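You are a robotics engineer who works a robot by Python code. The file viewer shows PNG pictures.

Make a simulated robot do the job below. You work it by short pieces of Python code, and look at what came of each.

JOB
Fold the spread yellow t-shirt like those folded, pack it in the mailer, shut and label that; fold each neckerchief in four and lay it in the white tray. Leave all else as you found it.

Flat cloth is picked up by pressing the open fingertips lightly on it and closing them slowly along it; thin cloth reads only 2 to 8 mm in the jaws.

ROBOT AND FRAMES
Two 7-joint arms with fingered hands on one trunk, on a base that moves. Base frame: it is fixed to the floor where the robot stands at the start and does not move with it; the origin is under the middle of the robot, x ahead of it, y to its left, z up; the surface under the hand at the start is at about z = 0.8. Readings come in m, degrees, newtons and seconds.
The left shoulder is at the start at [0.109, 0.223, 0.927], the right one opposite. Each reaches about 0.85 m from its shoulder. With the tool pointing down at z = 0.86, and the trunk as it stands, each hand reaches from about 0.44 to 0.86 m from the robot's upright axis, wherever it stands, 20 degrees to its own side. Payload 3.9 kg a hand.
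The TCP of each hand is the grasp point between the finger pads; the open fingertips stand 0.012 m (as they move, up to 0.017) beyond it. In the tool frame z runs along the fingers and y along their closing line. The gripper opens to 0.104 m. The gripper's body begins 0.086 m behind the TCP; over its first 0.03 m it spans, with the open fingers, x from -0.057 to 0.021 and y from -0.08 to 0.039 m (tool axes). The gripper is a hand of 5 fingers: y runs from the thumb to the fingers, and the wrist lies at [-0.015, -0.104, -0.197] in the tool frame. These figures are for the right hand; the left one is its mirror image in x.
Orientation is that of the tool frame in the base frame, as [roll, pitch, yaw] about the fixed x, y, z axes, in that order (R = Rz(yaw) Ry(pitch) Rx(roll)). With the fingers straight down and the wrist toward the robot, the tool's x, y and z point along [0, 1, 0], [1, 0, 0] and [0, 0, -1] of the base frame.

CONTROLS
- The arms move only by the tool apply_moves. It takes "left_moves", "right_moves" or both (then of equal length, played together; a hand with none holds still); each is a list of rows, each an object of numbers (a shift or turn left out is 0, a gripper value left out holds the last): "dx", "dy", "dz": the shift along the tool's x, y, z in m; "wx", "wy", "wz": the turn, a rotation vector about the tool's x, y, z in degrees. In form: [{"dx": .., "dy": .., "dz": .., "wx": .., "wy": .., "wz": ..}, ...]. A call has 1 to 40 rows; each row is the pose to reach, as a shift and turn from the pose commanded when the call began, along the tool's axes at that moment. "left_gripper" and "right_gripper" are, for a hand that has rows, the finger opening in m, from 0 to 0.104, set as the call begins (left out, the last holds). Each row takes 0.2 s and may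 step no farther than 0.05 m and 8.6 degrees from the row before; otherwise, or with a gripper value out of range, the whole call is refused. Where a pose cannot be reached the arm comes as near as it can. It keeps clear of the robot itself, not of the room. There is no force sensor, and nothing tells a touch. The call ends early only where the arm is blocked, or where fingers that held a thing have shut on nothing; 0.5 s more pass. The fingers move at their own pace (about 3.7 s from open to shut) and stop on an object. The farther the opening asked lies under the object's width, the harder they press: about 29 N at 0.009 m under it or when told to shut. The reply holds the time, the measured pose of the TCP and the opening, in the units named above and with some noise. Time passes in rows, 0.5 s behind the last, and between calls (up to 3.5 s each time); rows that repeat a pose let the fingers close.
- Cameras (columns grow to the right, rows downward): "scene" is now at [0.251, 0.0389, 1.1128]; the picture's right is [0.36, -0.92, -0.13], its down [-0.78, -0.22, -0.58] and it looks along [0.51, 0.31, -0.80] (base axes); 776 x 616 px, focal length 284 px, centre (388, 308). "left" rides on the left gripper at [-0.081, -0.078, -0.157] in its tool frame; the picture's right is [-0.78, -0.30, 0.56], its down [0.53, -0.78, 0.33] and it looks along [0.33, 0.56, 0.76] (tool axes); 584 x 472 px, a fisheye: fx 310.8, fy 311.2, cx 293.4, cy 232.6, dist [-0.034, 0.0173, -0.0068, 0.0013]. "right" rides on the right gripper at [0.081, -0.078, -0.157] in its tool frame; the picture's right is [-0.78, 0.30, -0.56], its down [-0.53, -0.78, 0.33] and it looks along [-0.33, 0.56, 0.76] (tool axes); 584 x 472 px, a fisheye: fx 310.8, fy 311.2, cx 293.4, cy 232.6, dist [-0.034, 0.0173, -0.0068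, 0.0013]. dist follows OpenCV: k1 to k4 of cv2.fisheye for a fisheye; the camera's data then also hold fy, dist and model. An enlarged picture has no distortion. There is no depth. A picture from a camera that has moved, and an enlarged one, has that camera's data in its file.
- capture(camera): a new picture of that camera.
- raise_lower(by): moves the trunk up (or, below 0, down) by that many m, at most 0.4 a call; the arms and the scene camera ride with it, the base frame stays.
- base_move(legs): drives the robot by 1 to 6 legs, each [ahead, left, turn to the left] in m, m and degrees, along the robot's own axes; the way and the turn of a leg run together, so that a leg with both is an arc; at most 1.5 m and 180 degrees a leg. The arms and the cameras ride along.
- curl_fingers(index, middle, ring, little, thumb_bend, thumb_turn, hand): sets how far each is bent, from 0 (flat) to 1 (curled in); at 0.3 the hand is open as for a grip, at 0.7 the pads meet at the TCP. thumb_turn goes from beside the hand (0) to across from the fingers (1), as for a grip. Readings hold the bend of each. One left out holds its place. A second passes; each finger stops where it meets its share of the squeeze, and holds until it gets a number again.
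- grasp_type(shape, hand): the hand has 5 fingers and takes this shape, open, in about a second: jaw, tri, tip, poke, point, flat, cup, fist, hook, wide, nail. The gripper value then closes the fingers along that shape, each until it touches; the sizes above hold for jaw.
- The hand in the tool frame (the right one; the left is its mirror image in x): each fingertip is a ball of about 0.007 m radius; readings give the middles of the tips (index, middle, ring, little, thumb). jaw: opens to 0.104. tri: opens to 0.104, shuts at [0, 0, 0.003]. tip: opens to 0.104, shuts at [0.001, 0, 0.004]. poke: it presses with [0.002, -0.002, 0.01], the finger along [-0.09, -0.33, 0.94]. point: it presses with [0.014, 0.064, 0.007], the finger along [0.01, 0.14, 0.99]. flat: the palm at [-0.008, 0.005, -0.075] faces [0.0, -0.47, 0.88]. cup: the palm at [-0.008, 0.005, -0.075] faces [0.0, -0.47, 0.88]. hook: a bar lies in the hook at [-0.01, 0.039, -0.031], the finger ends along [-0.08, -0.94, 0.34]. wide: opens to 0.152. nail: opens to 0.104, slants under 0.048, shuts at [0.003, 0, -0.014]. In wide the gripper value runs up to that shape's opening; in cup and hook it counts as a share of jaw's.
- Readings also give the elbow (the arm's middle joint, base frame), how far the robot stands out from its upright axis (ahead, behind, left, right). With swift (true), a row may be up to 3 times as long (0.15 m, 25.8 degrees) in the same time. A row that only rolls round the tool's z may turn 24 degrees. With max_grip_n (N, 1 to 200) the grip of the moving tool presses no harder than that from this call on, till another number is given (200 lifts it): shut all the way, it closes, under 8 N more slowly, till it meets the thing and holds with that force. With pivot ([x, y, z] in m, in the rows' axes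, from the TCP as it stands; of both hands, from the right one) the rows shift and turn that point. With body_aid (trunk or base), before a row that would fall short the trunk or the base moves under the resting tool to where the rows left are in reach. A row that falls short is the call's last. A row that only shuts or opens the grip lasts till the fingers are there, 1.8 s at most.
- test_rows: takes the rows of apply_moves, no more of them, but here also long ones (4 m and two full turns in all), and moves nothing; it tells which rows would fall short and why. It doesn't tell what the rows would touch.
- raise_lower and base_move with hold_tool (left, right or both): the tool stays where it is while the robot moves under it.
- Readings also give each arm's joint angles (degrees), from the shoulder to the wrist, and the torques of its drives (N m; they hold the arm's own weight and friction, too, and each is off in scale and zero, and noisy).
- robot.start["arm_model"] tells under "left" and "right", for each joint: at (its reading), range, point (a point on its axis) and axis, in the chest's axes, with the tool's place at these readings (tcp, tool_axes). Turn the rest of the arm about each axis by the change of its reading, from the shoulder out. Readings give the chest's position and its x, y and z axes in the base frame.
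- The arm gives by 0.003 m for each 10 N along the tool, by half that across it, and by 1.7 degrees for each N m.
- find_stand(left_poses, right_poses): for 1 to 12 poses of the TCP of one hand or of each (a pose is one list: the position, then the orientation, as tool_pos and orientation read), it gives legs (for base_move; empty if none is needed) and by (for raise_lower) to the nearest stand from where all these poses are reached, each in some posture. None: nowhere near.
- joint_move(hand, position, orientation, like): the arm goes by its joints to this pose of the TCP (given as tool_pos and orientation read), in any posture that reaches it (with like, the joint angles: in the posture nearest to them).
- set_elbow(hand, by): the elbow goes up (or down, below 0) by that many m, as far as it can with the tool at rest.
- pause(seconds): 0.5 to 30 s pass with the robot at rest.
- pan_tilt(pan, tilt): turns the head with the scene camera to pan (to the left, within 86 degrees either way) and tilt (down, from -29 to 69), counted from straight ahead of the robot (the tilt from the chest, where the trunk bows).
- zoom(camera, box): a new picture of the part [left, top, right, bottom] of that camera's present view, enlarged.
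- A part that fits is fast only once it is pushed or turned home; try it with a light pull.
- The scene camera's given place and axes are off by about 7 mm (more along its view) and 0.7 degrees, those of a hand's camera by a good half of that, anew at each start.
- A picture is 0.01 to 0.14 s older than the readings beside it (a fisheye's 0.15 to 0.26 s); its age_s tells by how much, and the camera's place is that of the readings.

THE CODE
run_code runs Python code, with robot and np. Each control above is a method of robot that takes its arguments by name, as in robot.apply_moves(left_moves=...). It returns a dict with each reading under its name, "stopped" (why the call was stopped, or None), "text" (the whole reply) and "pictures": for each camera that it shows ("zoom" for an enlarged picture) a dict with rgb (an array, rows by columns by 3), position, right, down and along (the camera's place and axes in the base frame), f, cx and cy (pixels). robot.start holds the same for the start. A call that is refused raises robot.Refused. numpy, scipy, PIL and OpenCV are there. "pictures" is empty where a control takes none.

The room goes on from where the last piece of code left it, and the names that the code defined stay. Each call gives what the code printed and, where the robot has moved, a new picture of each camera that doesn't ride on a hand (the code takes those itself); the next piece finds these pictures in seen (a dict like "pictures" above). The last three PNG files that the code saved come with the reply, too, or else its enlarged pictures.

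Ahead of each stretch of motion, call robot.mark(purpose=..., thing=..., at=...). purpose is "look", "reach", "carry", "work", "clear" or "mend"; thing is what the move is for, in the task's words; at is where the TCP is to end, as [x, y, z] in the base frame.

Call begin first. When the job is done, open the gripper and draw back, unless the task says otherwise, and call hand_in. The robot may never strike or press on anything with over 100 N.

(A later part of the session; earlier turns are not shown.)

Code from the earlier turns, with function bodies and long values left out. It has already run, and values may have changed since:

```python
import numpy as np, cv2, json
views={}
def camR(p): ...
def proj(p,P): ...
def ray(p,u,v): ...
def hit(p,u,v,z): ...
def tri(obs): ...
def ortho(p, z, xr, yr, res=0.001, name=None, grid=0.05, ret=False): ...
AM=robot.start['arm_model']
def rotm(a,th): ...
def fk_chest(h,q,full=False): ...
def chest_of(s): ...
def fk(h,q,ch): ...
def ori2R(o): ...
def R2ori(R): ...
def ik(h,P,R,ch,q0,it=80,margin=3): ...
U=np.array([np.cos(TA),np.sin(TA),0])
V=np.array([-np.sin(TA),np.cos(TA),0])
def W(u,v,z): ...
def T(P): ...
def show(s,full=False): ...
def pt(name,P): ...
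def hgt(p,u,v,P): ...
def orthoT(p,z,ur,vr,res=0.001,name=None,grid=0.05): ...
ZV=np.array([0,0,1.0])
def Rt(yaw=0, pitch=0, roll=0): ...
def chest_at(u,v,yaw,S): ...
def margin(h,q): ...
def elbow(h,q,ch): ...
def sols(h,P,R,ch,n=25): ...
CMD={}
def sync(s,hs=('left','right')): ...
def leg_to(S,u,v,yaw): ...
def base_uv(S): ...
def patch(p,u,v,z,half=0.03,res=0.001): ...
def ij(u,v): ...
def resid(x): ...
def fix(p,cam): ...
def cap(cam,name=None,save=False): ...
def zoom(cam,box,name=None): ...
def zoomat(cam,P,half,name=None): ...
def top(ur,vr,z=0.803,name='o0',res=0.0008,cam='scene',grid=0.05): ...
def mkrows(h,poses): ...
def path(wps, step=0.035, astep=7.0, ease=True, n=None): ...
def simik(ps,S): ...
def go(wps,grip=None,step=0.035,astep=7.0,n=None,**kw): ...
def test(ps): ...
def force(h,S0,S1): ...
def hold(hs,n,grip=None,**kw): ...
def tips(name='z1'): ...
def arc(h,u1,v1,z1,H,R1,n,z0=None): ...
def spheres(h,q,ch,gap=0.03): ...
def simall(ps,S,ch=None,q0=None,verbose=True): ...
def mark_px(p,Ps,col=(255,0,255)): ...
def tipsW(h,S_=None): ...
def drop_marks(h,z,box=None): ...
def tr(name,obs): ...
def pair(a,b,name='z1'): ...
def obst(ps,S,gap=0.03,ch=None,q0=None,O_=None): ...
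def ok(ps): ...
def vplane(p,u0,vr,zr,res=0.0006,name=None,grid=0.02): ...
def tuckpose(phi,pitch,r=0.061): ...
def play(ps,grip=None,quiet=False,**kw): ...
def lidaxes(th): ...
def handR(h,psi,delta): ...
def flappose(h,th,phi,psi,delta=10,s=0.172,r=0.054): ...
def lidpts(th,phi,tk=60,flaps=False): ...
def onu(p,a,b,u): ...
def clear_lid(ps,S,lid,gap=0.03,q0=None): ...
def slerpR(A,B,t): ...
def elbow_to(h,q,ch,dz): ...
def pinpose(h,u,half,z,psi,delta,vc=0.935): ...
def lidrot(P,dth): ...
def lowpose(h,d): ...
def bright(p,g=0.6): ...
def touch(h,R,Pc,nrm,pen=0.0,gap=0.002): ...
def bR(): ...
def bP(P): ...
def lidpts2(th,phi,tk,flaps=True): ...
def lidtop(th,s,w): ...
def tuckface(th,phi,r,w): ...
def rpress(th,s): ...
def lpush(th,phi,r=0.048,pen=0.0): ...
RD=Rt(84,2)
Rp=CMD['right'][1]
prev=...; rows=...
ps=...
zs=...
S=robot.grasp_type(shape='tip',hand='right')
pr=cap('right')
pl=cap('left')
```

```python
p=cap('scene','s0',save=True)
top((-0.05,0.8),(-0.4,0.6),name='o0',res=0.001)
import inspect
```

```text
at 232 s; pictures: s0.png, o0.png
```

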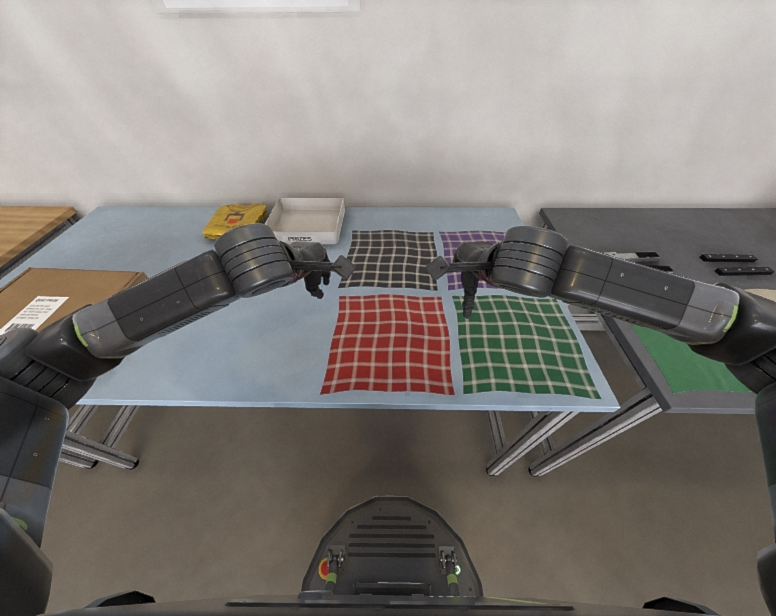

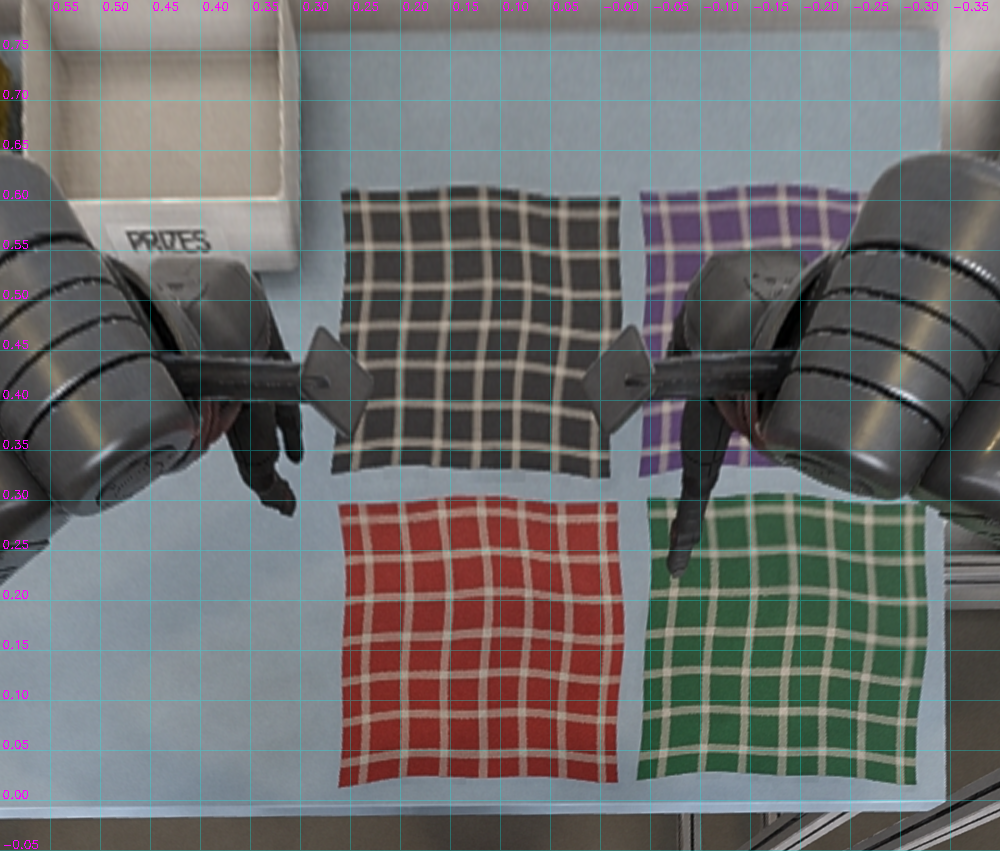

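```python
pz=zoom('scene',[255,180,360,260],'tray_c'); views['tray_c']=pz
print(T(pz['position']),pz['rgb'].shape)
for k in ['tray_a','tray_b']:
    print(k,T(views[k]['position']),views[k]['rgb'].shape)
from PIL import Image
Image.fromarray(views['tray_a']['rgb']).save('ta.png'); Image.fromarray(views['tray_b']['rgb']).save('tb.png')
```

```text
[-0.23836106  0.10942185  1.36440636] (616, 776, 3)
tray_a [-0.23653264  0.11661081  1.39597632] (616, 776, 3)
tray_b [-0.36300234  0.93812869  1.36430591] (616, 776, 3)
at 232 s; pictures: tray_c.png, ta.png, tb.png
```

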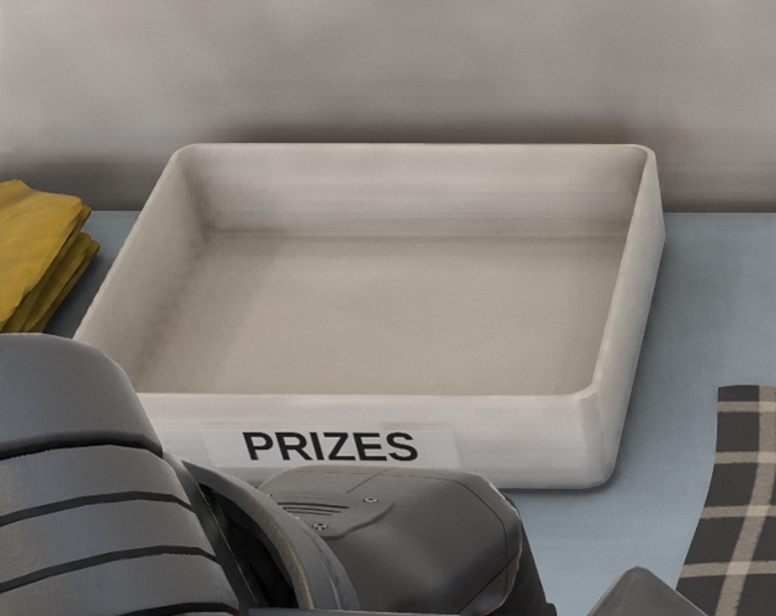

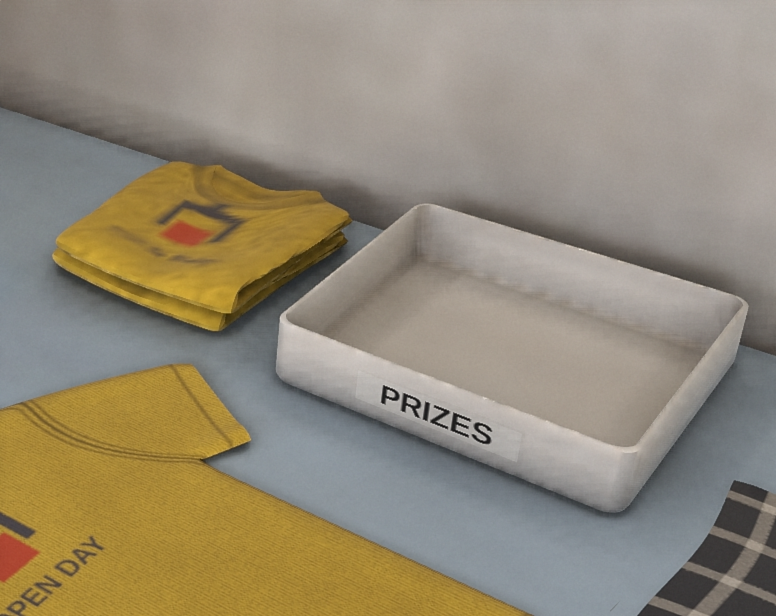

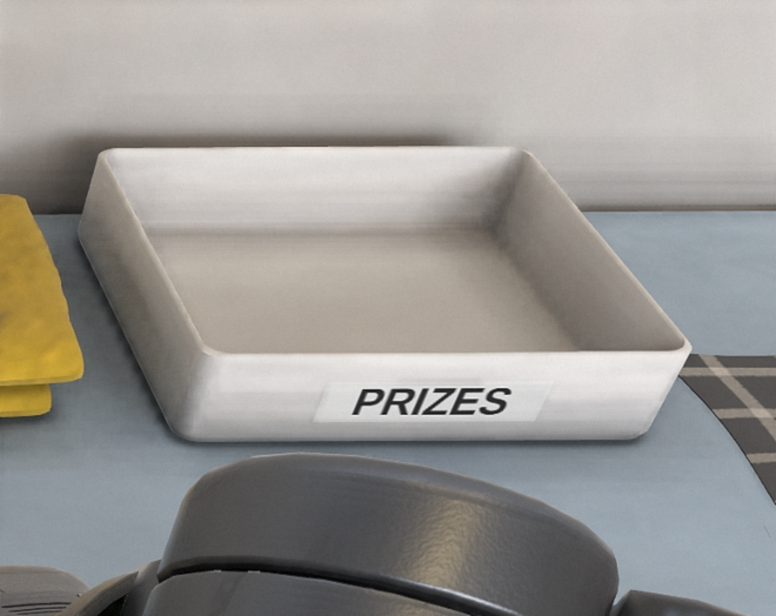

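```python
c,a,b=views['tray_c'],views['tray_a'],views['tray_b']
tr('far left',[(c,181,147),(a,422,205),(b,103,151)])
tr('far right',[(c,650,147),(a,745,303),(b,528,151)])
tr('near right',[(c,592,392),(a,632,448),(b,688,349)])
tr('near left',[(a,283,317),(b,208,351)])
for z in (0.80,):
    print('bottom front',T(hit(c,560,489,z)),T(hit(b,220,442,z)),T(hit(b,620,439,z)), 'right',T(hit(c,617,475,z)),T(hit(c,664,242,z)),'left',T(hit(b,168,430,z)),T(hit(b,79,235,z)))
print('floor back',T(hit(c,400,236,0.803)),T(hit(b,300,229,0.803)))
for z in (0.85,0.855):
    print(z,'front rim',T(hit(c,300,395,z)),T(hit(b,400,353,z)),'back',T(hit(c,400,143,z)),T(hit(b,300,147,z)))
```

```text
far left [0.7425 0.5364 0.8483] [0.0004 0.001  0.0007]
far right [0.7423 0.3027 0.8491] [0.0009 0.0005 0.0004]
near right [0.5368 0.3017 0.8474] [0.0009 0.001  0.0002]
near left [0.5347 0.5345 0.848 ] [0.0004 0.0004]
bottom front [0.53124998 0.32157055 0.8       ] [0.53053252 0.51457476 0.8       ] [0.53312559 0.31391034 0.8       ] right [0.54202415 0.29757429 0.8       ] [0.74052965 0.30139549 0.8       ] left [0.54146578 0.5377881  0.8       ] [0.74363967 0.53661089 0.8       ]
floor back [0.73938807 0.43633901 0.803     ] [0.74435976 0.41149703 0.803     ]
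0.85 front rim [0.52772144 0.4248136  0.85      ] [0.52852085 0.44448055 0.85      ] back [0.74520283 0.42735138 0.85      ] [0.74491021 0.42762549 0.85      ]
0.855 front rim [0.52027516 0.42174801 0.855     ] [0.5198536  0.44927971 0.855     ] back [0.73564265 0.42426112 0.855     ] [0.73413926 0.43258852 0.855     ]
at 232 s; pictures: none, as the robot has not moved
```

```python
show(S,True)
print(S['text'][-900:])
for h in ['left','right']: print(h,AM[h]['range'])
pp=cap('scene')
for nm,(x,y) in dict(footR=(493,473),footG=(535,474),footL=(133,467),footL2=(92,467),basefront=(392,496),baseL=(302,590),baseR=(482,590)).items():
    print(nm,np.round(T(hit(pp,x,y,0.0)),3),np.round(T(hit(pp,x,y,0.2)),3))
zoom('scene',[440,380,620,500],'legs')
```

```text
t 231.4 stopped None []
left uvz [0.1623 0.2563 0.9695] ori [170.1, -0.2, 95.1] gap 0.018 q [68.5, 43.5, -62.9, 120.1, 36.8, -85.5, 61.7]
   bend [0.64, 0.64, 0.65, 0.64, 0.63, 1.0] tips [[-0.0053, 0.0149, 0.0038], [0.0116, 0.0154, 0.0042], [0.0271, 0.014, 0.0008], [0.0422, 0.018, -0.0125], [-0.0003, -0.0164, 0.0026]] tq [12.97, 1.67, 6.21, 1.72, -0.75, 0.47, 0.06]
right uvz [ 0.1667 -0.0221  0.9693] ori [169.9, 0.0, 103.0] gap 0.0942 q [78.9, 44.8, -75.7, 120.0, 39.4, -81.4, 69.7]
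   bend [0.31, 0.9, 0.93, 0.93, 0.33, 0.98] tips [[0.0005, 0.0576, 0.002], [-0.0098, -0.0032, -0.0432], [-0.0247, -0.0066, -0.0514], [-0.0359, -0.0091, -0.0564], [-0.0002, -0.0577, 0.0021]] tq [12.07, -1.44, 5.79, 1.19, -0.93, 0.34, 0.05]
base [-0.0273, 0.0541, 9.2] chest [-0.0389, 0.0516, 1.1594] [0.9854, 0.1621, -0.0523] travel [-0.274, 0.117] head [0.1, 45.0]
.8, -85.5, 61.7]
left_joint torques: [12.97, 1.67, 6.21, 1.72, -0.75, 0.47, 0.06]
left_elbow: [0.157, 0.525, 1.063]
right_tool_pos: [0.4966, 0.0025, 0.9693]
right_orientation: [169.9, 0.0, 103.0]
right_finger_gap: 0.0942
right_shape: tip
right_bend: [0.31, 0.9, 0.93, 0.93, 0.33, 0.98]
right_fingertips: [[0.0005, 0.0576, 0.002], [-0.0098, -0.0032, -0.0432], [-0.0247, -0.0066, -0.0514], [-0.0359, -0.0091, -0.0564], [-0.0002, -0.0577, 0.0021]]
right_joint angles: [78.9, 44.8, -75.7, 120.0, 39.4, -81.4, 69.7]
right_joint torques: [12.07, -1.44, 5.79, 1.19, -0.93, 0.34, 0.05]
right_elbow: [0.307, -0.338, 1.103]
trunk travel left (down, up): [-0.274, 0.117]
robot x, y, heading: [-0.0273, 0.0541, 9.2]
stands out: [0.57, 0.38, 0.51, 0.51]
chest position: [-0.0389, 0.0516, 1.1594]
chest axes: [[0.9854, 0.1621, -0.0523], [-0.1623, 0.9867, 0.0], [0.0516, 0.0085, 0.9986]]
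head pan, tilt: [0.1, 45.0]
left [[-66.0, 170.0], [-23.0, 147.0], [-147.0, 147.0], [2.0, 144.0], [-164.0, 164.0], [-115.0, 115.0], [-172.0, 172.0]]
right [[-66.0, 170.0], [-23.0, 147.0], [-147.0, 147.0], [2.0, 144.0], [-164.0, 164.0], [-115.0, 115.0], [-172.0, 172.0]]
footR [ 0.04  -0.317  0.   ] [-0.001 -0.255  0.2  ]
footG [ 0.041 -0.493  0.   ] [-0.    -0.404  0.2  ]
footL [0.026 1.225 0.   ] [-0.013  1.061  0.2  ]
footL2 [0.022 1.403 0.   ] [-0.016  1.213  0.2  ]
basefront [-0.052  0.108  0.   ] [-0.079  0.108  0.2  ]
baseL [-0.33   0.411  0.   ] [-0.316  0.367  0.2  ]
baseR [-0.314 -0.203  0.   ] [-0.303 -0.157  0.2  ]
at 232 s; pictures: legs.png
```

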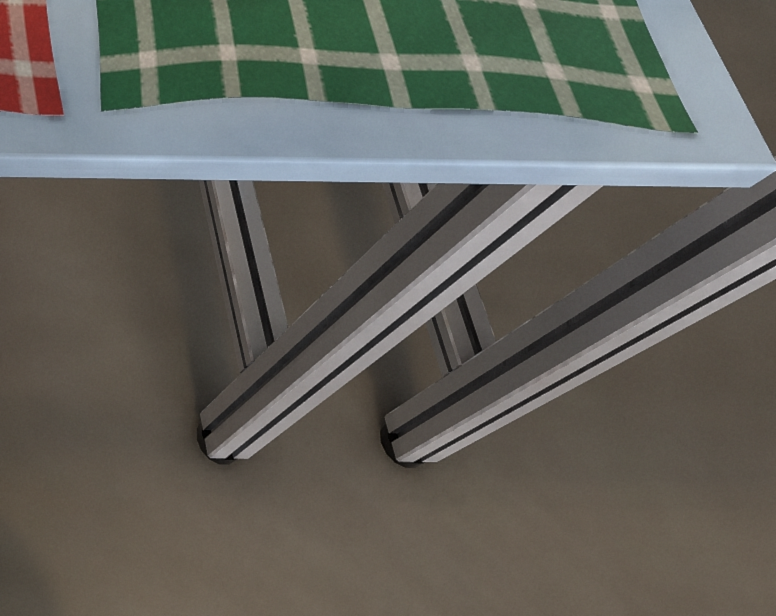

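```python
def spheres(h,q,ch,gap=0.03):
    p,R,pts,axs=fk_chest(h,q,True); m=1 if h=='right' else -1; g=gap/2+0.007
    L=[([0,g,0.002],0.008),([-0.012,0.022,-0.036],0.012),([-0.028,0.02,-0.042],0.012),([-0.044,0.015,-0.052],0.012),([0,-g,0.002],0.008),([0,-g-0.012,-0.03],0.012),([0,-0.05,-0.065],0.018),
       ([0.005,0.02+g/2,-0.035],0.011),([-0.036,-0.009,-0.056],0.009),([-0.01,-0.003,-0.043],0.009),([0.005,0.025,-0.08],0.018),([-0.04,0.025,-0.08],0.018),([-0.017,-0.01,-0.11],0.036),([-0.01,-0.05,-0.1],0.028),([-0.015,-0.05,-0.145],0.04),([0.081,-0.078,-0.157],0.028),([0.045,-0.09,-0.18],0.015)]
    out=[(p+R@(np.array(c)*[m,1,1]),r) for c,r in L]
    out+=[(pts[5],0.055),(pts[6],0.04)]+[(pts[5]+(pts[3]-pts[5])*t,0.045) for t in np.linspace(0.15,1,7)]+[(pts[3]+(pts[1]-pts[3])*t,0.05) for t in np.linspace(0.15,0.7,4)]
    return np.array([ch[0]+ch[1]@c for c,r in out]),np.array([r for c,r in out])
for r in (20,-20): print(r,np.round(np.array([U,V,ZV])@Rt(0,0,r)[:,2],2), np.round(np.array([U,V,ZV])@Rt(86,0,r)[:,2],2),np.round(np.array([U,V,ZV])@Rt(-86,0,r)[:,2],2))
sync(S); ch=chest_of(S)
def best(h,uvz,R,ch,q0=None):
    s=sols(h,W(*uvz),R,ch,14)
    q,e=ik(h,W(*uvz),R,ch,q0 if q0 is not None else S[h+'_joint angles'])
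    return (round(margin(h,s[0])) if s else None, round(margin(h,q)),round(e,3),np.round(q).tolist())
for pit in (0,-15,15):
  for z in (0.81,0.96):
    print('pit',pit,z,'L far',best('left',(0.288,0.12,z),Rt(-90,pit,0),ch),'R near',best('right',(0.035,0.12,z),Rt(90,-pit,0),ch))
    print('      ',z,'L near',best('left',(0.035,0.12,z),Rt(-90,pit,0),ch),'R far',best('right',(0.288,0.12,z),Rt(90,-pit,0),ch))
```

```text
20 [-0.    0.34 -0.94] [-0.34  0.02 -0.94] [ 0.34  0.02 -0.94]
-20 [ 0.   -0.34 -0.94] [ 0.34 -0.02 -0.94] [-0.34 -0.02 -0.94]
pit 0 0.81 L far (None, 18, np.float64(0.017), [76.0, -1.0, -71.0, 20.0, 103.0, -69.0, -81.0]) R near (39, 39, np.float64(0.0), [77.0, 31.0, -98.0, 105.0, 83.0, -42.0, -18.0])
       0.81 L near (31, 38, np.float64(0.0), [66.0, 35.0, -84.0, 106.0, 82.0, -52.0, -26.0]) R far (None, 3, np.float64(0.018), [78.0, -9.0, -76.0, 5.0, 111.0, -70.0, -86.0])
pit 0 0.96 L far (5, 5, np.float64(0.0), [91.0, -7.0, -64.0, 7.0, 100.0, -84.0, -79.0]) R near (5, 32, np.float64(0.0), [85.0, 33.0, -81.0, 112.0, 93.0, -61.0, -12.0])
       0.96 L near (10, 32, np.float64(0.0), [76.0, 34.0, -69.0, 112.0, 91.0, -69.0, -17.0]) R far (11, 11, np.float64(0.0), [91.0, -6.0, -73.0, 13.0, 108.0, -81.0, -74.0])
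pit -15 0.81 L far (None, 3, np.float64(0.024), [80.0, -13.0, -75.0, 5.0, 93.0, -72.0, -79.0]) R near (37, 39, np.float64(0.0), [79.0, 37.0, -106.0, 105.0, 107.0, -23.0, -43.0])
       0.81 L near (39, 41, np.float64(0.0), [69.0, 26.0, -84.0, 103.0, 74.0, -68.0, -16.0]) R far (None, 18, np.float64(0.016), [73.0, 2.0, -72.0, 20.0, 121.0, -66.0, -89.0])
pit -15 0.96 L far (None, 3, np.float64(0.012), [94.0, -13.0, -70.0, 5.0, 92.0, -86.0, -75.0]) R near (22, 30, np.float64(0.0), [82.0, 41.0, -83.0, 114.0, 101.0, -44.0, -24.0])
       0.96 L near (25, 31, np.float64(0.0), [81.0, 25.0, -72.0, 108.0, 87.0, -84.0, -10.0]) R far (24, 24, np.float64(0.0), [85.0, 4.0, -69.0, 26.0, 118.0, -75.0, -76.0])
pit 15 0.81 L far (None, 3, np.float64(0.021), [75.0, -4.0, -65.0, 5.0, 117.0, -74.0, -98.0]) R near (15, 42, np.float64(0.0), [78.0, 23.0, -95.0, 102.0, 78.0, -60.0, -10.0])
       0.81 L near (39, 39, np.float64(0.0), [64.0, 41.0, -86.0, 105.0, 100.0, -37.0, -46.0]) R far (None, 17, np.float64(0.024), [79.0, -6.0, -83.0, 20.0, 98.0, -69.0, -68.0])
pit 15 0.96 L far (19, 19, np.float64(0.0), [85.0, 3.0, -60.0, 21.0, 111.0, -80.0, -79.0]) R near (18, 38, np.float64(0.0), [89.0, 23.0, -82.0, 106.0, 91.0, -76.0, -6.0])
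       0.96 L near (21, 30, np.float64(0.0), [70.0, 42.0, -69.0, 114.0, 100.0, -54.0, -29.0]) R far (None, 16, np.float64(0.012), [93.0, -7.0, -78.0, 20.0, 98.0, -82.0, -63.0])
at 232 s; pictures: none, as the robot has not moved
```

```python
def b2(h,uvz,R,ch,q0=None):
    q,e=ik(h,W(*uvz),R,ch,q0 if q0 is not None else S[h+'_joint angles'],it=200)
    return (round(margin(h,q)),round(float(e),3),np.round(q).astype(int).tolist())
p,R,pts,axs=fk_chest('left',S['left_joint angles'],True); print('shoulder',np.round(T(ch[0]+ch[1]@pts[1]),3),'base',base_uv(S))
for roll in (15,25,35):
  for z in (0.81,0.96):
    print(roll,z,'L far',b2('left',(0.288,0.12,z),Rt(-90,0,roll),ch),'R far',b2('right',(0.288,0.12,z),Rt(90,0,-roll),ch))
print('45 method')
for d in (0.5,0.56):
  for dv in (-0.05,0,0.05):
    c=np.array([-0.344+d,0.106+dv]); a=np.array([np.sin(np.pi/4),-np.cos(np.pi/4)]); f=np.array([np.cos(np.pi/4),np.sin(np.pi/4)])
    for nm,cc,z,pit in (('start',c+0.07*f,0.95,0),('end',c-0.07*f,0.82,20)):
        print(d,dv,nm,b2('left',(*(cc-0.126*a),z),Rt(45,pit,0),ch),b2('right',(*(cc+0.126*a),z),Rt(45,pit,0),ch))
    print(d,dv,'f2',b2('left',(*(c+0.057*f),0.81),Rt(-45,0,-22),ch),b2('right',(*(c-0.057*f),0.81),Rt(-45,0,22),ch))
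```

```text
shoulder [-0.321  0.326  1.158] base [-0.3441  0.1055  0.8   ]
15 0.81 L far (32, 0.0, [73, 9, -77, 43, 100, -54, -75]) R far (32, 0.0, [76, 9, -86, 43, 106, -49, -72])
15 0.96 L far (36, 0.0, [84, 13, -70, 53, 95, -67, -62]) R far (36, 0.0, [88, 13, -79, 54, 101, -61, -59])
25 0.81 L far (39, 0.0, [74, 16, -86, 57, 97, -39, -69]) R far (38, 0.0, [80, 15, -98, 57, 104, -33, -65])
25 0.96 L far (42, 0.0, [83, 19, -75, 67, 90, -56, -57]) R far (41, 0.0, [89, 18, -85, 67, 96, -50, -53])
35 0.81 L far (42, 0.0, [82, 19, -105, 67, 96, -20, -61]) R far (3, 0.0, [100, 5, -144, 67, 56, 6, 14])
35 0.96 L far (47, 0.0, [85, 24, -82, 77, 84, -44, -52]) R far (45, 0.0, [93, 22, -95, 77, 87, -36, -45])
45 method
0.5 -0.05 start (4, 0.0, [93, 21, -92, 108, 60, -111, 126]) (50, 0.0, [85, 27, -77, 67, 83, -59, -6])
0.5 -0.05 end (4, 0.0, [92, -17, -125, 99, 67, -111, 165]) (22, 0.0, [93, 54, -125, 96, 78, 2, 8])
0.5 -0.05 f2 (43, 0.0, [63, 20, -70, 69, 85, -52, -3]) (15, 0.0, [53, 31, -79, 116, 13, -100, 127])
0.5 0 start (3, 0.0, [90, 30, -89, 113, 56, -112, 121]) (44, 0.0, [85, 21, -77, 65, 80, -59, -2])
0.5 0 end (3, 0.0, [9, -9, -54, 108, -64, -112, 69]) (46, 0.0, [75, 52, -100, 98, 53, -12, 24])
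0.5 0 f2 (49, 0.0, [62, 26, -69, 71, 89, -53, -8]) (12, 0.0, [54, 22, -80, 111, 12, -103, 128])
0.5 0.05 start (4, 0.0, [86, 39, -84, 117, 53, -111, 114]) (37, 0.0, [86, 14, -78, 60, 78, -59, 1])
0.5 0.05 end (3, 0.0, [9, -1, -52, 116, -59, -112, 67]) (46, 0.0, [70, 46, -93, 98, 42, -19, 34])
0.5 0.05 f2 (55, 0.0, [61, 32, -67, 72, 93, -54, -14]) (9, 0.0, [54, 13, -81, 104, 11, -106, 129])
0.56 -0.05 start (4, 0.0, [86, 19, -84, 95, 50, -111, 112]) (37, 0.0, [87, 14, -74, 39, 89, -60, -24])
0.56 -0.05 end (3, 0.0, [21, -16, -53, 91, -56, -112, 75]) (52, 0.0, [72, 50, -91, 80, 112, -17, -39])
0.56 -0.05 f2 (33, 0.0, [67, 10, -66, 45, 91, -55, -19]) (23, 0.0, [56, 29, -76, 104, 16, -92, 122])
0.56 0 start (3, 0.0, [83, 26, -79, 100, 46, -112, 106]) (30, 0.0, [87, 7, -74, 35, 87, -59, -21])
0.56 0 end (3, 0.0, [20, -8, -52, 100, -53, -112, 72]) (41, 0.0, [81, 44, -106, 82, 101, -8, -18])
0.56 0 f2 (39, 0.0, [67, 16, -65, 48, 94, -57, -22]) (19, 0.0, [57, 20, -77, 99, 14, -96, 124])
0.56 0.05 start (4, 0.0, [79, 33, -73, 103, 43, -111, 100]) (22, 0.0, [88, -1, -73, 26, 85, -58, -22])
0.56 0.05 end (3, 0.0, [19, 0, -50, 107, -49, -112, 71]) (43, 0.0, [80, 38, -104, 83, 65, -10, 18])
0.56 0.05 f2 (44, 0.0, [66, 21, -64, 49, 97, -59, -27]) (18, 0.0, [58, 12, -78, 93, 13, -97, 125])
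at 232 s; pictures: none, as the robot has not moved
```

```python
import cv2
def corners(name,ur,vr,res=0.0005):
    im=top(ur,vr,z=0.802,name=name,res=res)
    return im
im=corners('o0',(-0.02,0.34),(-0.06,0.30))
print(type(im)); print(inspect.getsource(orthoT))
# V posture options
for toe,roll in ((0,22),(10,15),(15,12),(15,15),(20,10),(10,18),(12,16)):
    ps={'left':[(W(0.16,0.12+0.055,0.83),Rt(-toe,0,-roll))],'right':[(W(0.16,0.12-0.055,0.83),Rt(toe,0,roll))]}
    print(toe,roll,end=' '); simall(ps,S); print(ok(ps))
```

```text
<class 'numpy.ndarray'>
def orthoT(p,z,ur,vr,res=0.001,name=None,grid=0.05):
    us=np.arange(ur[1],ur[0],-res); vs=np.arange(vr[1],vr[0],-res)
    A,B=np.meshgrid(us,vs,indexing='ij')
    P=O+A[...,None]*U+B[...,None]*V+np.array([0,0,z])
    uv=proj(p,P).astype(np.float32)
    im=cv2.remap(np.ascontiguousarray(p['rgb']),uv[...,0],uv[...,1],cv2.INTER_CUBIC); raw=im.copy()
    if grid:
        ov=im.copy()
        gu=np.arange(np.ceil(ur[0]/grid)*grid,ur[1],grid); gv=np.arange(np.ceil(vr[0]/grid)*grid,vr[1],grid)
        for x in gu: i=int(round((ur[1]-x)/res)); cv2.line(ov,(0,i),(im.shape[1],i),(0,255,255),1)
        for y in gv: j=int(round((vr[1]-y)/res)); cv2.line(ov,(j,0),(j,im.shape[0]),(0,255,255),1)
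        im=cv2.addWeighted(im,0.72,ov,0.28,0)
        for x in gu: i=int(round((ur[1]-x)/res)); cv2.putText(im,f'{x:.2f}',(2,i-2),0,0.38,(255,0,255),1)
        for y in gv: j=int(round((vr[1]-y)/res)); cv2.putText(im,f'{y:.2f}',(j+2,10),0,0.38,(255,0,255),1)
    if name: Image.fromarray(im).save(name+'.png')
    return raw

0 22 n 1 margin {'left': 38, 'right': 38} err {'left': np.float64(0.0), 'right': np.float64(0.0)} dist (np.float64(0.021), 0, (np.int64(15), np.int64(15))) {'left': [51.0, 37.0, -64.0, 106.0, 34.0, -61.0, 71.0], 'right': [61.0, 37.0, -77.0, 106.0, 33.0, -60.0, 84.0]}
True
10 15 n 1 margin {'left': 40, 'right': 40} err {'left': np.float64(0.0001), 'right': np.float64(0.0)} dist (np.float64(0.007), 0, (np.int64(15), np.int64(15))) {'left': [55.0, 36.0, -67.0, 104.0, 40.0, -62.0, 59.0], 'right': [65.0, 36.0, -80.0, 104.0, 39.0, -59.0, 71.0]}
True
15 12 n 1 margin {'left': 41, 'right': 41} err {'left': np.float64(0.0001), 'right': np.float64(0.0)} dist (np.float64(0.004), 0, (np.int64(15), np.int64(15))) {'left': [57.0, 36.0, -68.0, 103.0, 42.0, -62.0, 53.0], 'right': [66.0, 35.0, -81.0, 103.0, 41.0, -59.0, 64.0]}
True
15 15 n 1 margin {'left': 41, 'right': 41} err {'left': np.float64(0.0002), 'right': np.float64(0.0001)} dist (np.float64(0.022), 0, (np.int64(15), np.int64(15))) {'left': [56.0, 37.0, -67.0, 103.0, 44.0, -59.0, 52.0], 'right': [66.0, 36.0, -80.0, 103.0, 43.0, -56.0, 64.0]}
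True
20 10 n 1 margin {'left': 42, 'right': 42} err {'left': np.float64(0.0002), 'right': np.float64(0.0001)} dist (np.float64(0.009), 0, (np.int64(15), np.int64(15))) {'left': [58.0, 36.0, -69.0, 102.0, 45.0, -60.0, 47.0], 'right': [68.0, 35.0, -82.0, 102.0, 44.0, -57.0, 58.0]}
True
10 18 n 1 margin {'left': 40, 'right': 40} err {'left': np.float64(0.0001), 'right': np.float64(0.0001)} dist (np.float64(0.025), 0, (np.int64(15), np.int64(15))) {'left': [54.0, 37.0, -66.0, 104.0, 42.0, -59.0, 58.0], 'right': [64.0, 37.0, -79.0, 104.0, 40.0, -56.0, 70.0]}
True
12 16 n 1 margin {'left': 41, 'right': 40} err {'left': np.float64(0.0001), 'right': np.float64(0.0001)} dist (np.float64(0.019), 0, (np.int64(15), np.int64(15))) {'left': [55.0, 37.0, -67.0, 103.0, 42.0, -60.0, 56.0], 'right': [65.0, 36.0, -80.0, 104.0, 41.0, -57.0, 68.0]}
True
at 232 s; pictures: scene, o0.png
```

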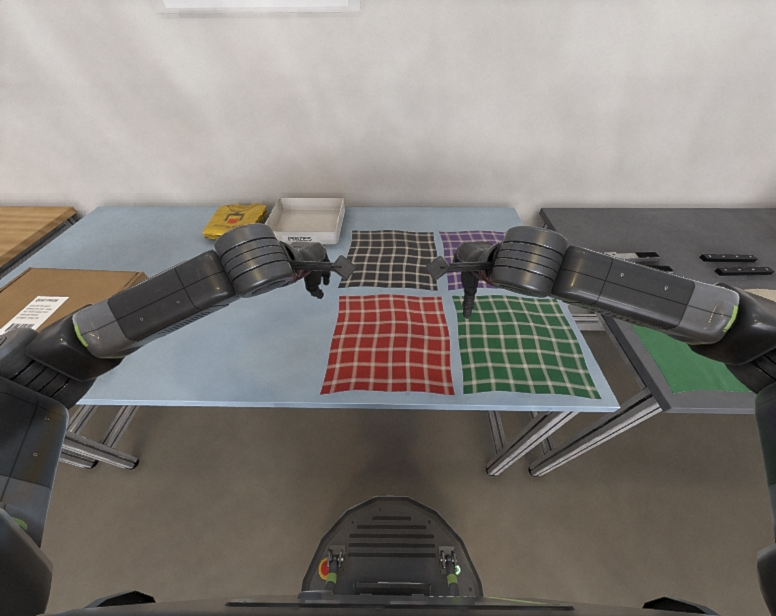

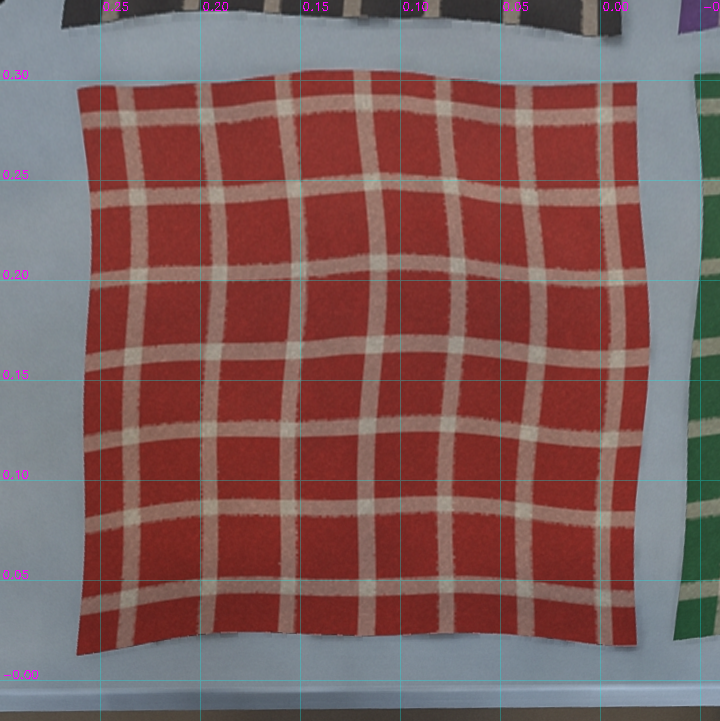

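```python
RL1=Rt(-90,0,0); RR1=Rt(90,0,-22)
un,uf,vm=0.038,0.284,0.1215
sync(S)
ps=path({'left':[(W(0.07,0.17,0.90),Rt(-68,3,0)),(W(un,vm,0.835),RL1)],'right':[(W(0.26,0.07,0.90),Rt(68,3,-17)),(W(uf,vm,0.835),RR1)]})
q=simall(ps,S); good=ok(ps); print(good)
if good:
    robot.mark(purpose='reach',thing='red neckerchief',at=W(un,vm,0.81).tolist())
    S=robot.grasp_type(shape='tip',hand='left')
    play(ps,{'left':0.035,'right':0.035},max_grip_n=25)
    print(S['left_fingertips'],S['right_fingertips'])
    tips()
```

```text
n 14 margin {'left': 22, 'right': 26} err {'left': np.float64(0.0003), 'right': np.float64(0.0001)} dist (np.float64(0.05), 12, (np.int64(11), np.int64(15))) {'left': [63.0, 34.0, -76.0, 107.0, 81.0, -59.0, -26.0], 'right': [76.0, 15.0, -83.0, 58.0, 93.0, -44.0, -62.0]}
True
left uvz [0.0378 0.1216 0.8347] err mm [-0.2  0.1 -0.3] gap 0.0344 q [ 63.  34. -75. 107.  80. -60. -25.]
right uvz [0.2846 0.1214 0.8361] err mm [ 0.6 -0.1  1.1] gap 0.0366 q [ 75.  15. -81.  59.  91. -45. -62.]
[[0.0, 0.0254, 0.0044], [0.009, -0.0038, -0.0479], [0.0255, -0.0068, -0.0547], [0.0373, -0.0092, -0.0615], [-0.0001, -0.026, 0.0029]] [[0.0006, 0.0251, 0.0042], [-0.0091, -0.0041, -0.0469], [-0.0247, -0.0079, -0.0562], [-0.036, -0.008, -0.0619], [0.0005, -0.0253, 0.0024]]
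at 237 s; pictures: scene, z1.png
```

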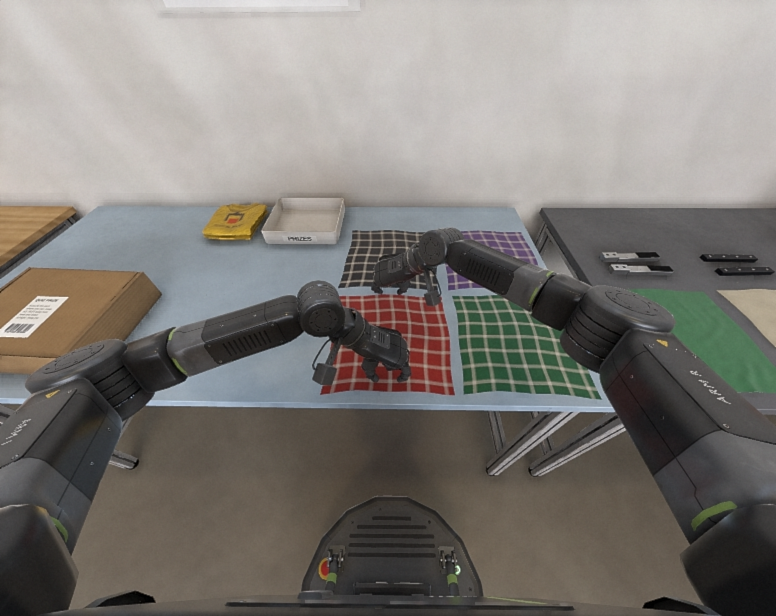

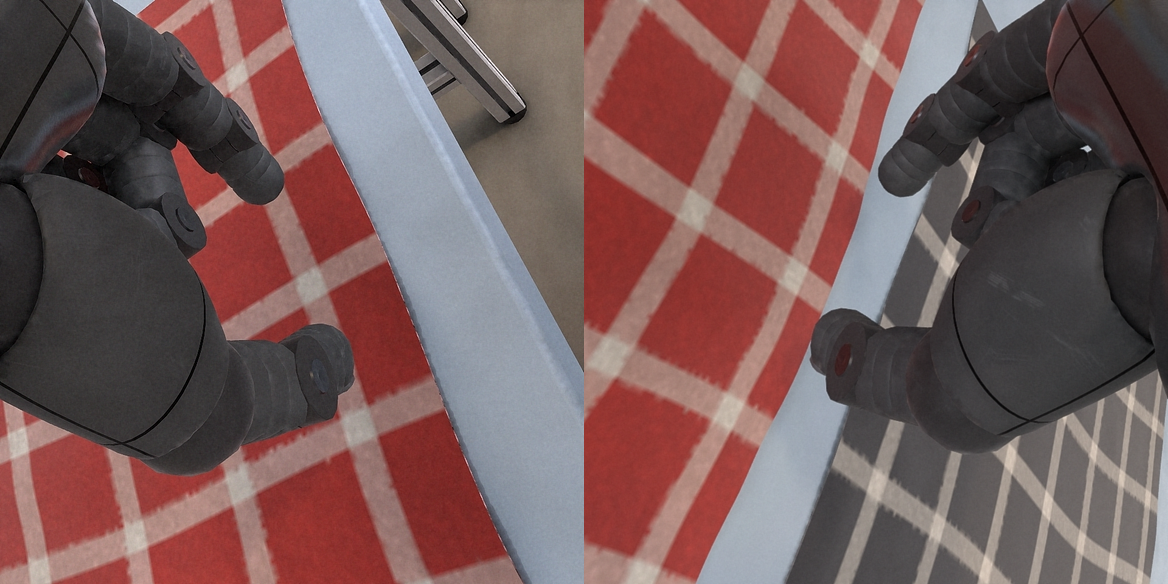

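```python
show(S)
pl=zoom('left',[200,190,400,390]); pr=zoom('right',[190,190,390,390])
def mk(p,h,z=0.802):
    im=np.ascontiguousarray(p['rgb']).copy()
    for P in tipsW(h)[[0,4]]:
        a=proj(p,np.array([[P[0],P[1],z]]))[0]; cv2.circle(im,(int(a[0]),int(a[1])),6,(0,255,0),2)
    return im
Image.fromarray(np.hstack([mk(pl,'left'),mk(pr,'right')])).save('z1.png')
```

```text
t 236.5 stopped None []
left uvz [0.0378 0.1216 0.8347] ori [179.8, 0.1, 8.5] gap 0.0344 q [62.6, 34.1, -75.4, 107.4, 80.3, -59.8, -25.2]
right uvz [0.2846 0.1214 0.8361] ori [-179.8, 22.0, -171.4] gap 0.0366 q [75.0, 15.0, -81.2, 58.8, 91.3, -45.4, -61.7]
base [-0.0273, 0.0541, 9.2] chest [-0.0384, 0.0521, 1.1594] [0.9854, 0.1621, -0.0529] travel [-0.274, 0.117] head [0.1, 45.0]
at 237 s; pictures: z1.png
```

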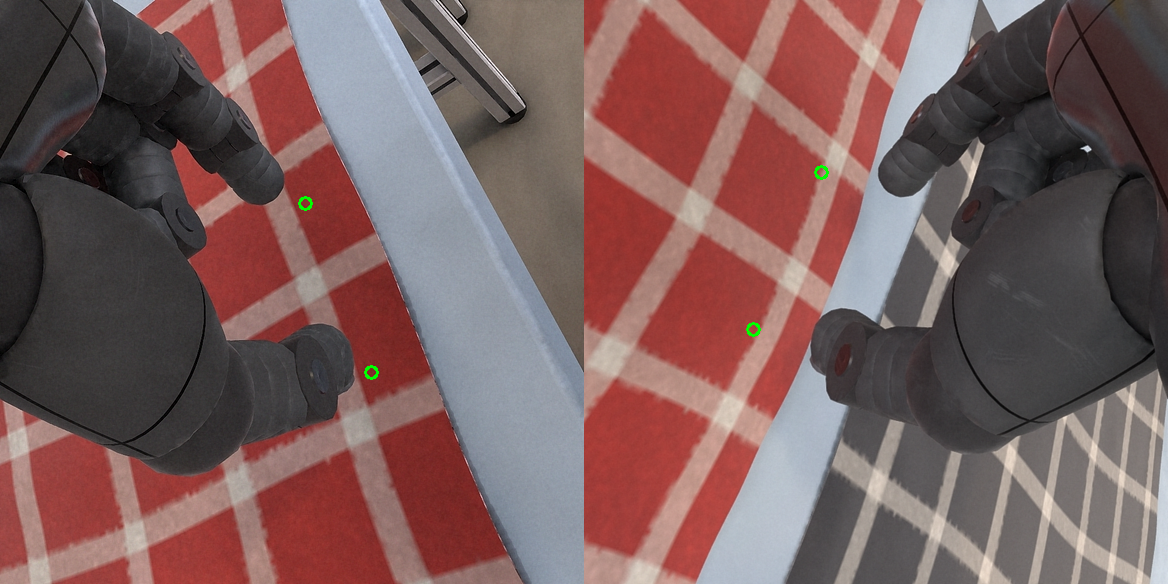

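```python
S0=S
ps=path({'left':[(W(un,vm,0.8085),RL1)],'right':[(W(uf,vm,0.8075),RR1)]},n=2)
play(ps)
print(force('left',S0,S),force('right',S0,S))
hold(['left','right'],2,{'left':0.0,'right':0.0})
print(force('left',S0,S),force('right',S0,S))
tips()
```

```text
left uvz [0.0377 0.1214 0.8123] err mm [-0.3 -0.1  3.8] gap 0.035 q [ 60.  34. -76. 105.  79. -58. -27.]
right uvz [0.2844 0.1221 0.812 ] err mm [0.4 0.6 4.5] gap 0.0369 q [ 73.  14. -83.  56.  93. -43. -65.]
[-0.2  1.7  8.3] [0.  0.1 5.5]
left uvz [0.0381 0.1216 0.8127] err mm [0.1 0.1 4.2] gap 0.0 q [ 60.  34. -76. 105.  79. -58. -27.]
right uvz [0.2847 0.1233 0.8135] err mm [0.7 1.8 6. ] gap 0.0 q [ 73.  14. -82.  56.  93. -43. -65.]
[-0.1  3.   9.6] [1.7 1.7 6.8]
at 242 s; pictures: scene, z1.png
```

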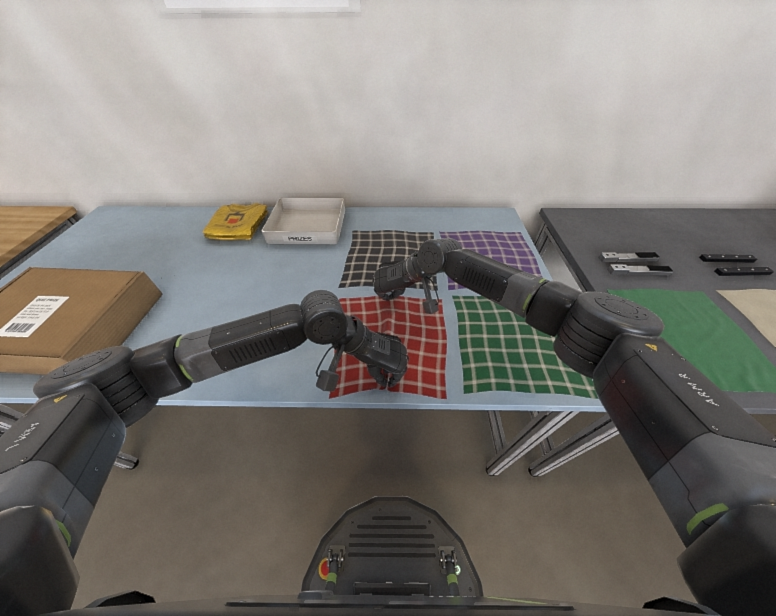

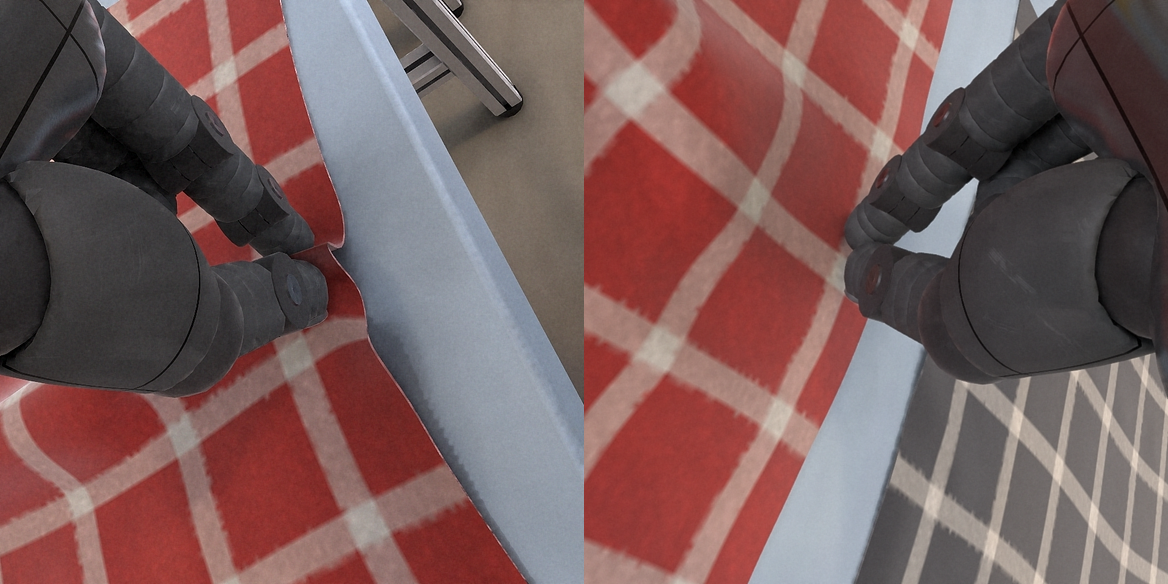

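```python
top((-0.02,0.34),(-0.06,0.30),z=0.802,name='o0',res=0.0005)
zoom('scene',[350,270,430,330],'z2')
pr=zoom('right',[170,190,390,400],'z3')
print(S['right_fingertips'],S['left_fingertips'],T(tipsW('right')),T(tipsW('left')))
```

```text
[[0.0027, 0.0047, 0.0042], [-0.0086, -0.004, -0.0538], [-0.0251, -0.0056, -0.0607], [-0.0371, -0.007, -0.067], [-0.0017, -0.0058, 0.0016]] [[-0.002, 0.0046, 0.0034], [0.0092, -0.0021, -0.0577], [0.0249, -0.0043, -0.0662], [0.037, -0.0063, -0.0714], [-0.0005, -0.0077, 0.0036]] [[0.28376078 0.1280521  0.80860479]
 [0.27221886 0.11914969 0.86652638]
 [0.2848687  0.11752562 0.87916615]
 [0.29358252 0.11610364 0.88954389]
 [0.28685904 0.11754309 0.81264602]] [[0.03608642 0.11702701 0.80931608]
 [0.04727434 0.12395979 0.87039232]
 [0.06297043 0.12621684 0.87888459]
 [0.07506689 0.1282561  0.88407757]
 [0.03756496 0.12932884 0.80907314]]
at 242 s; pictures: o0.png, z2.png, z3.png
```

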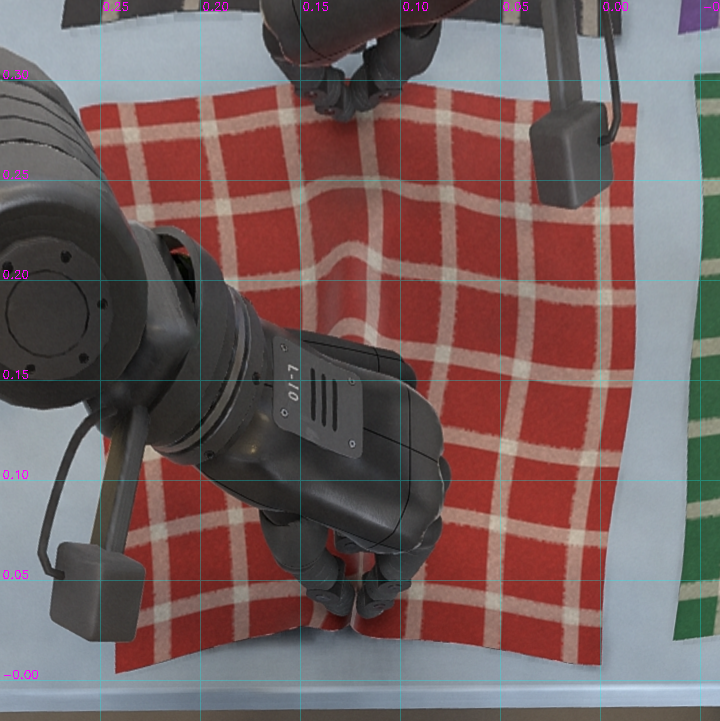

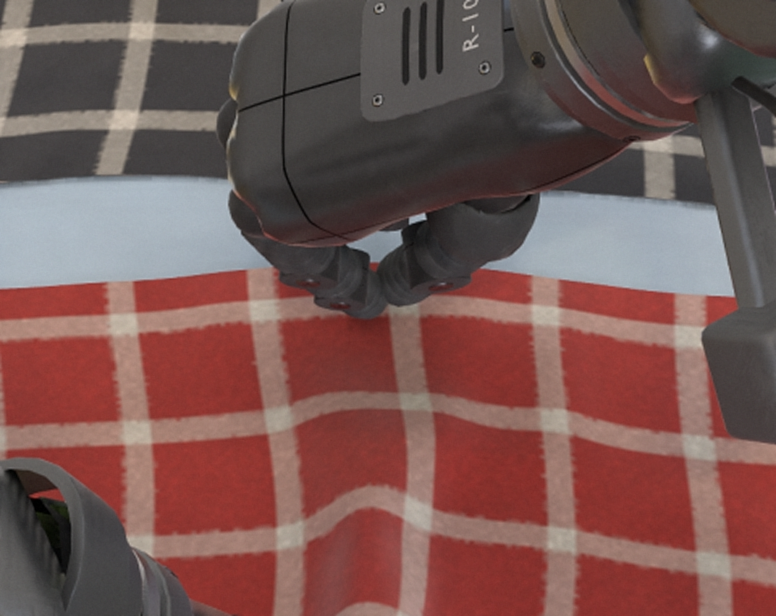

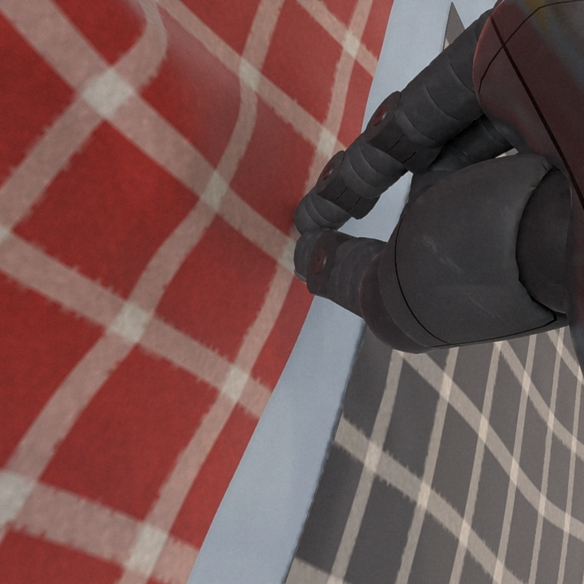

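```python
RR1=Rt(90,2.5,-22); uf=0.279
robot.mark(purpose='mend',thing='red neckerchief',at=W(uf,vm,0.81).tolist())
play({'right':[(W(0.283,vm,0.818),RR1)]})
play({'right':[(W(uf,vm,0.818),RR1)]*4+[(W(uf,vm,0.8050),RR1)]},{'right':0.035})
print(force('right',S0,S),S['right_fingertips'],T(tipsW('right'))[[0,4]])
zoom('right',[170,190,390,400],'z2')
hold(['right'],2,{'right':0.0})
print(force('right',S0,S),S['right_fingertips'],T(tipsW('right'))[[0,4]])
zoom('right',[170,190,390,400],'z3')
```

```text
right uvz [0.2828 0.1218 0.8188] err mm [-0.2  0.3  0.8] gap 0.0 q [ 73.  16. -81.  58.  94. -42. -65.]
right uvz [0.2783 0.123  0.8121] err mm [-0.7  1.5  7.1] gap 0.0387 q [ 72.  15. -81.  58.  93. -42. -65.]
[-0.3 -0.4  9.3] [[-0.0008, 0.0264, 0.004], [-0.0092, -0.0041, -0.0468], [-0.0252, -0.0072, -0.055], [-0.0359, -0.0077, -0.0628], [-0.0021, -0.0274, 0.0016]] [[0.28065717 0.14946012 0.80967949]
 [0.28083172 0.0955959  0.81039   ]]
right uvz [0.2789 0.1241 0.8091] err mm [-0.1  2.6  4.1] gap 0.0 q [ 72.  15. -81.  58.  94. -42. -66.]
[2.7 2.5 5.1] [[0.0042, -0.0119, -0.0017], [-0.0093, -0.0032, -0.0549], [-0.0259, -0.0068, -0.0621], [-0.0365, -0.0075, -0.0671], [-0.0062, 0.0053, -0.0018]] [[0.27439827 0.11219407 0.808562  ]
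 [0.28398714 0.12920389 0.81332955]]
at 248 s; pictures: scene, z2.png, z3.png
```

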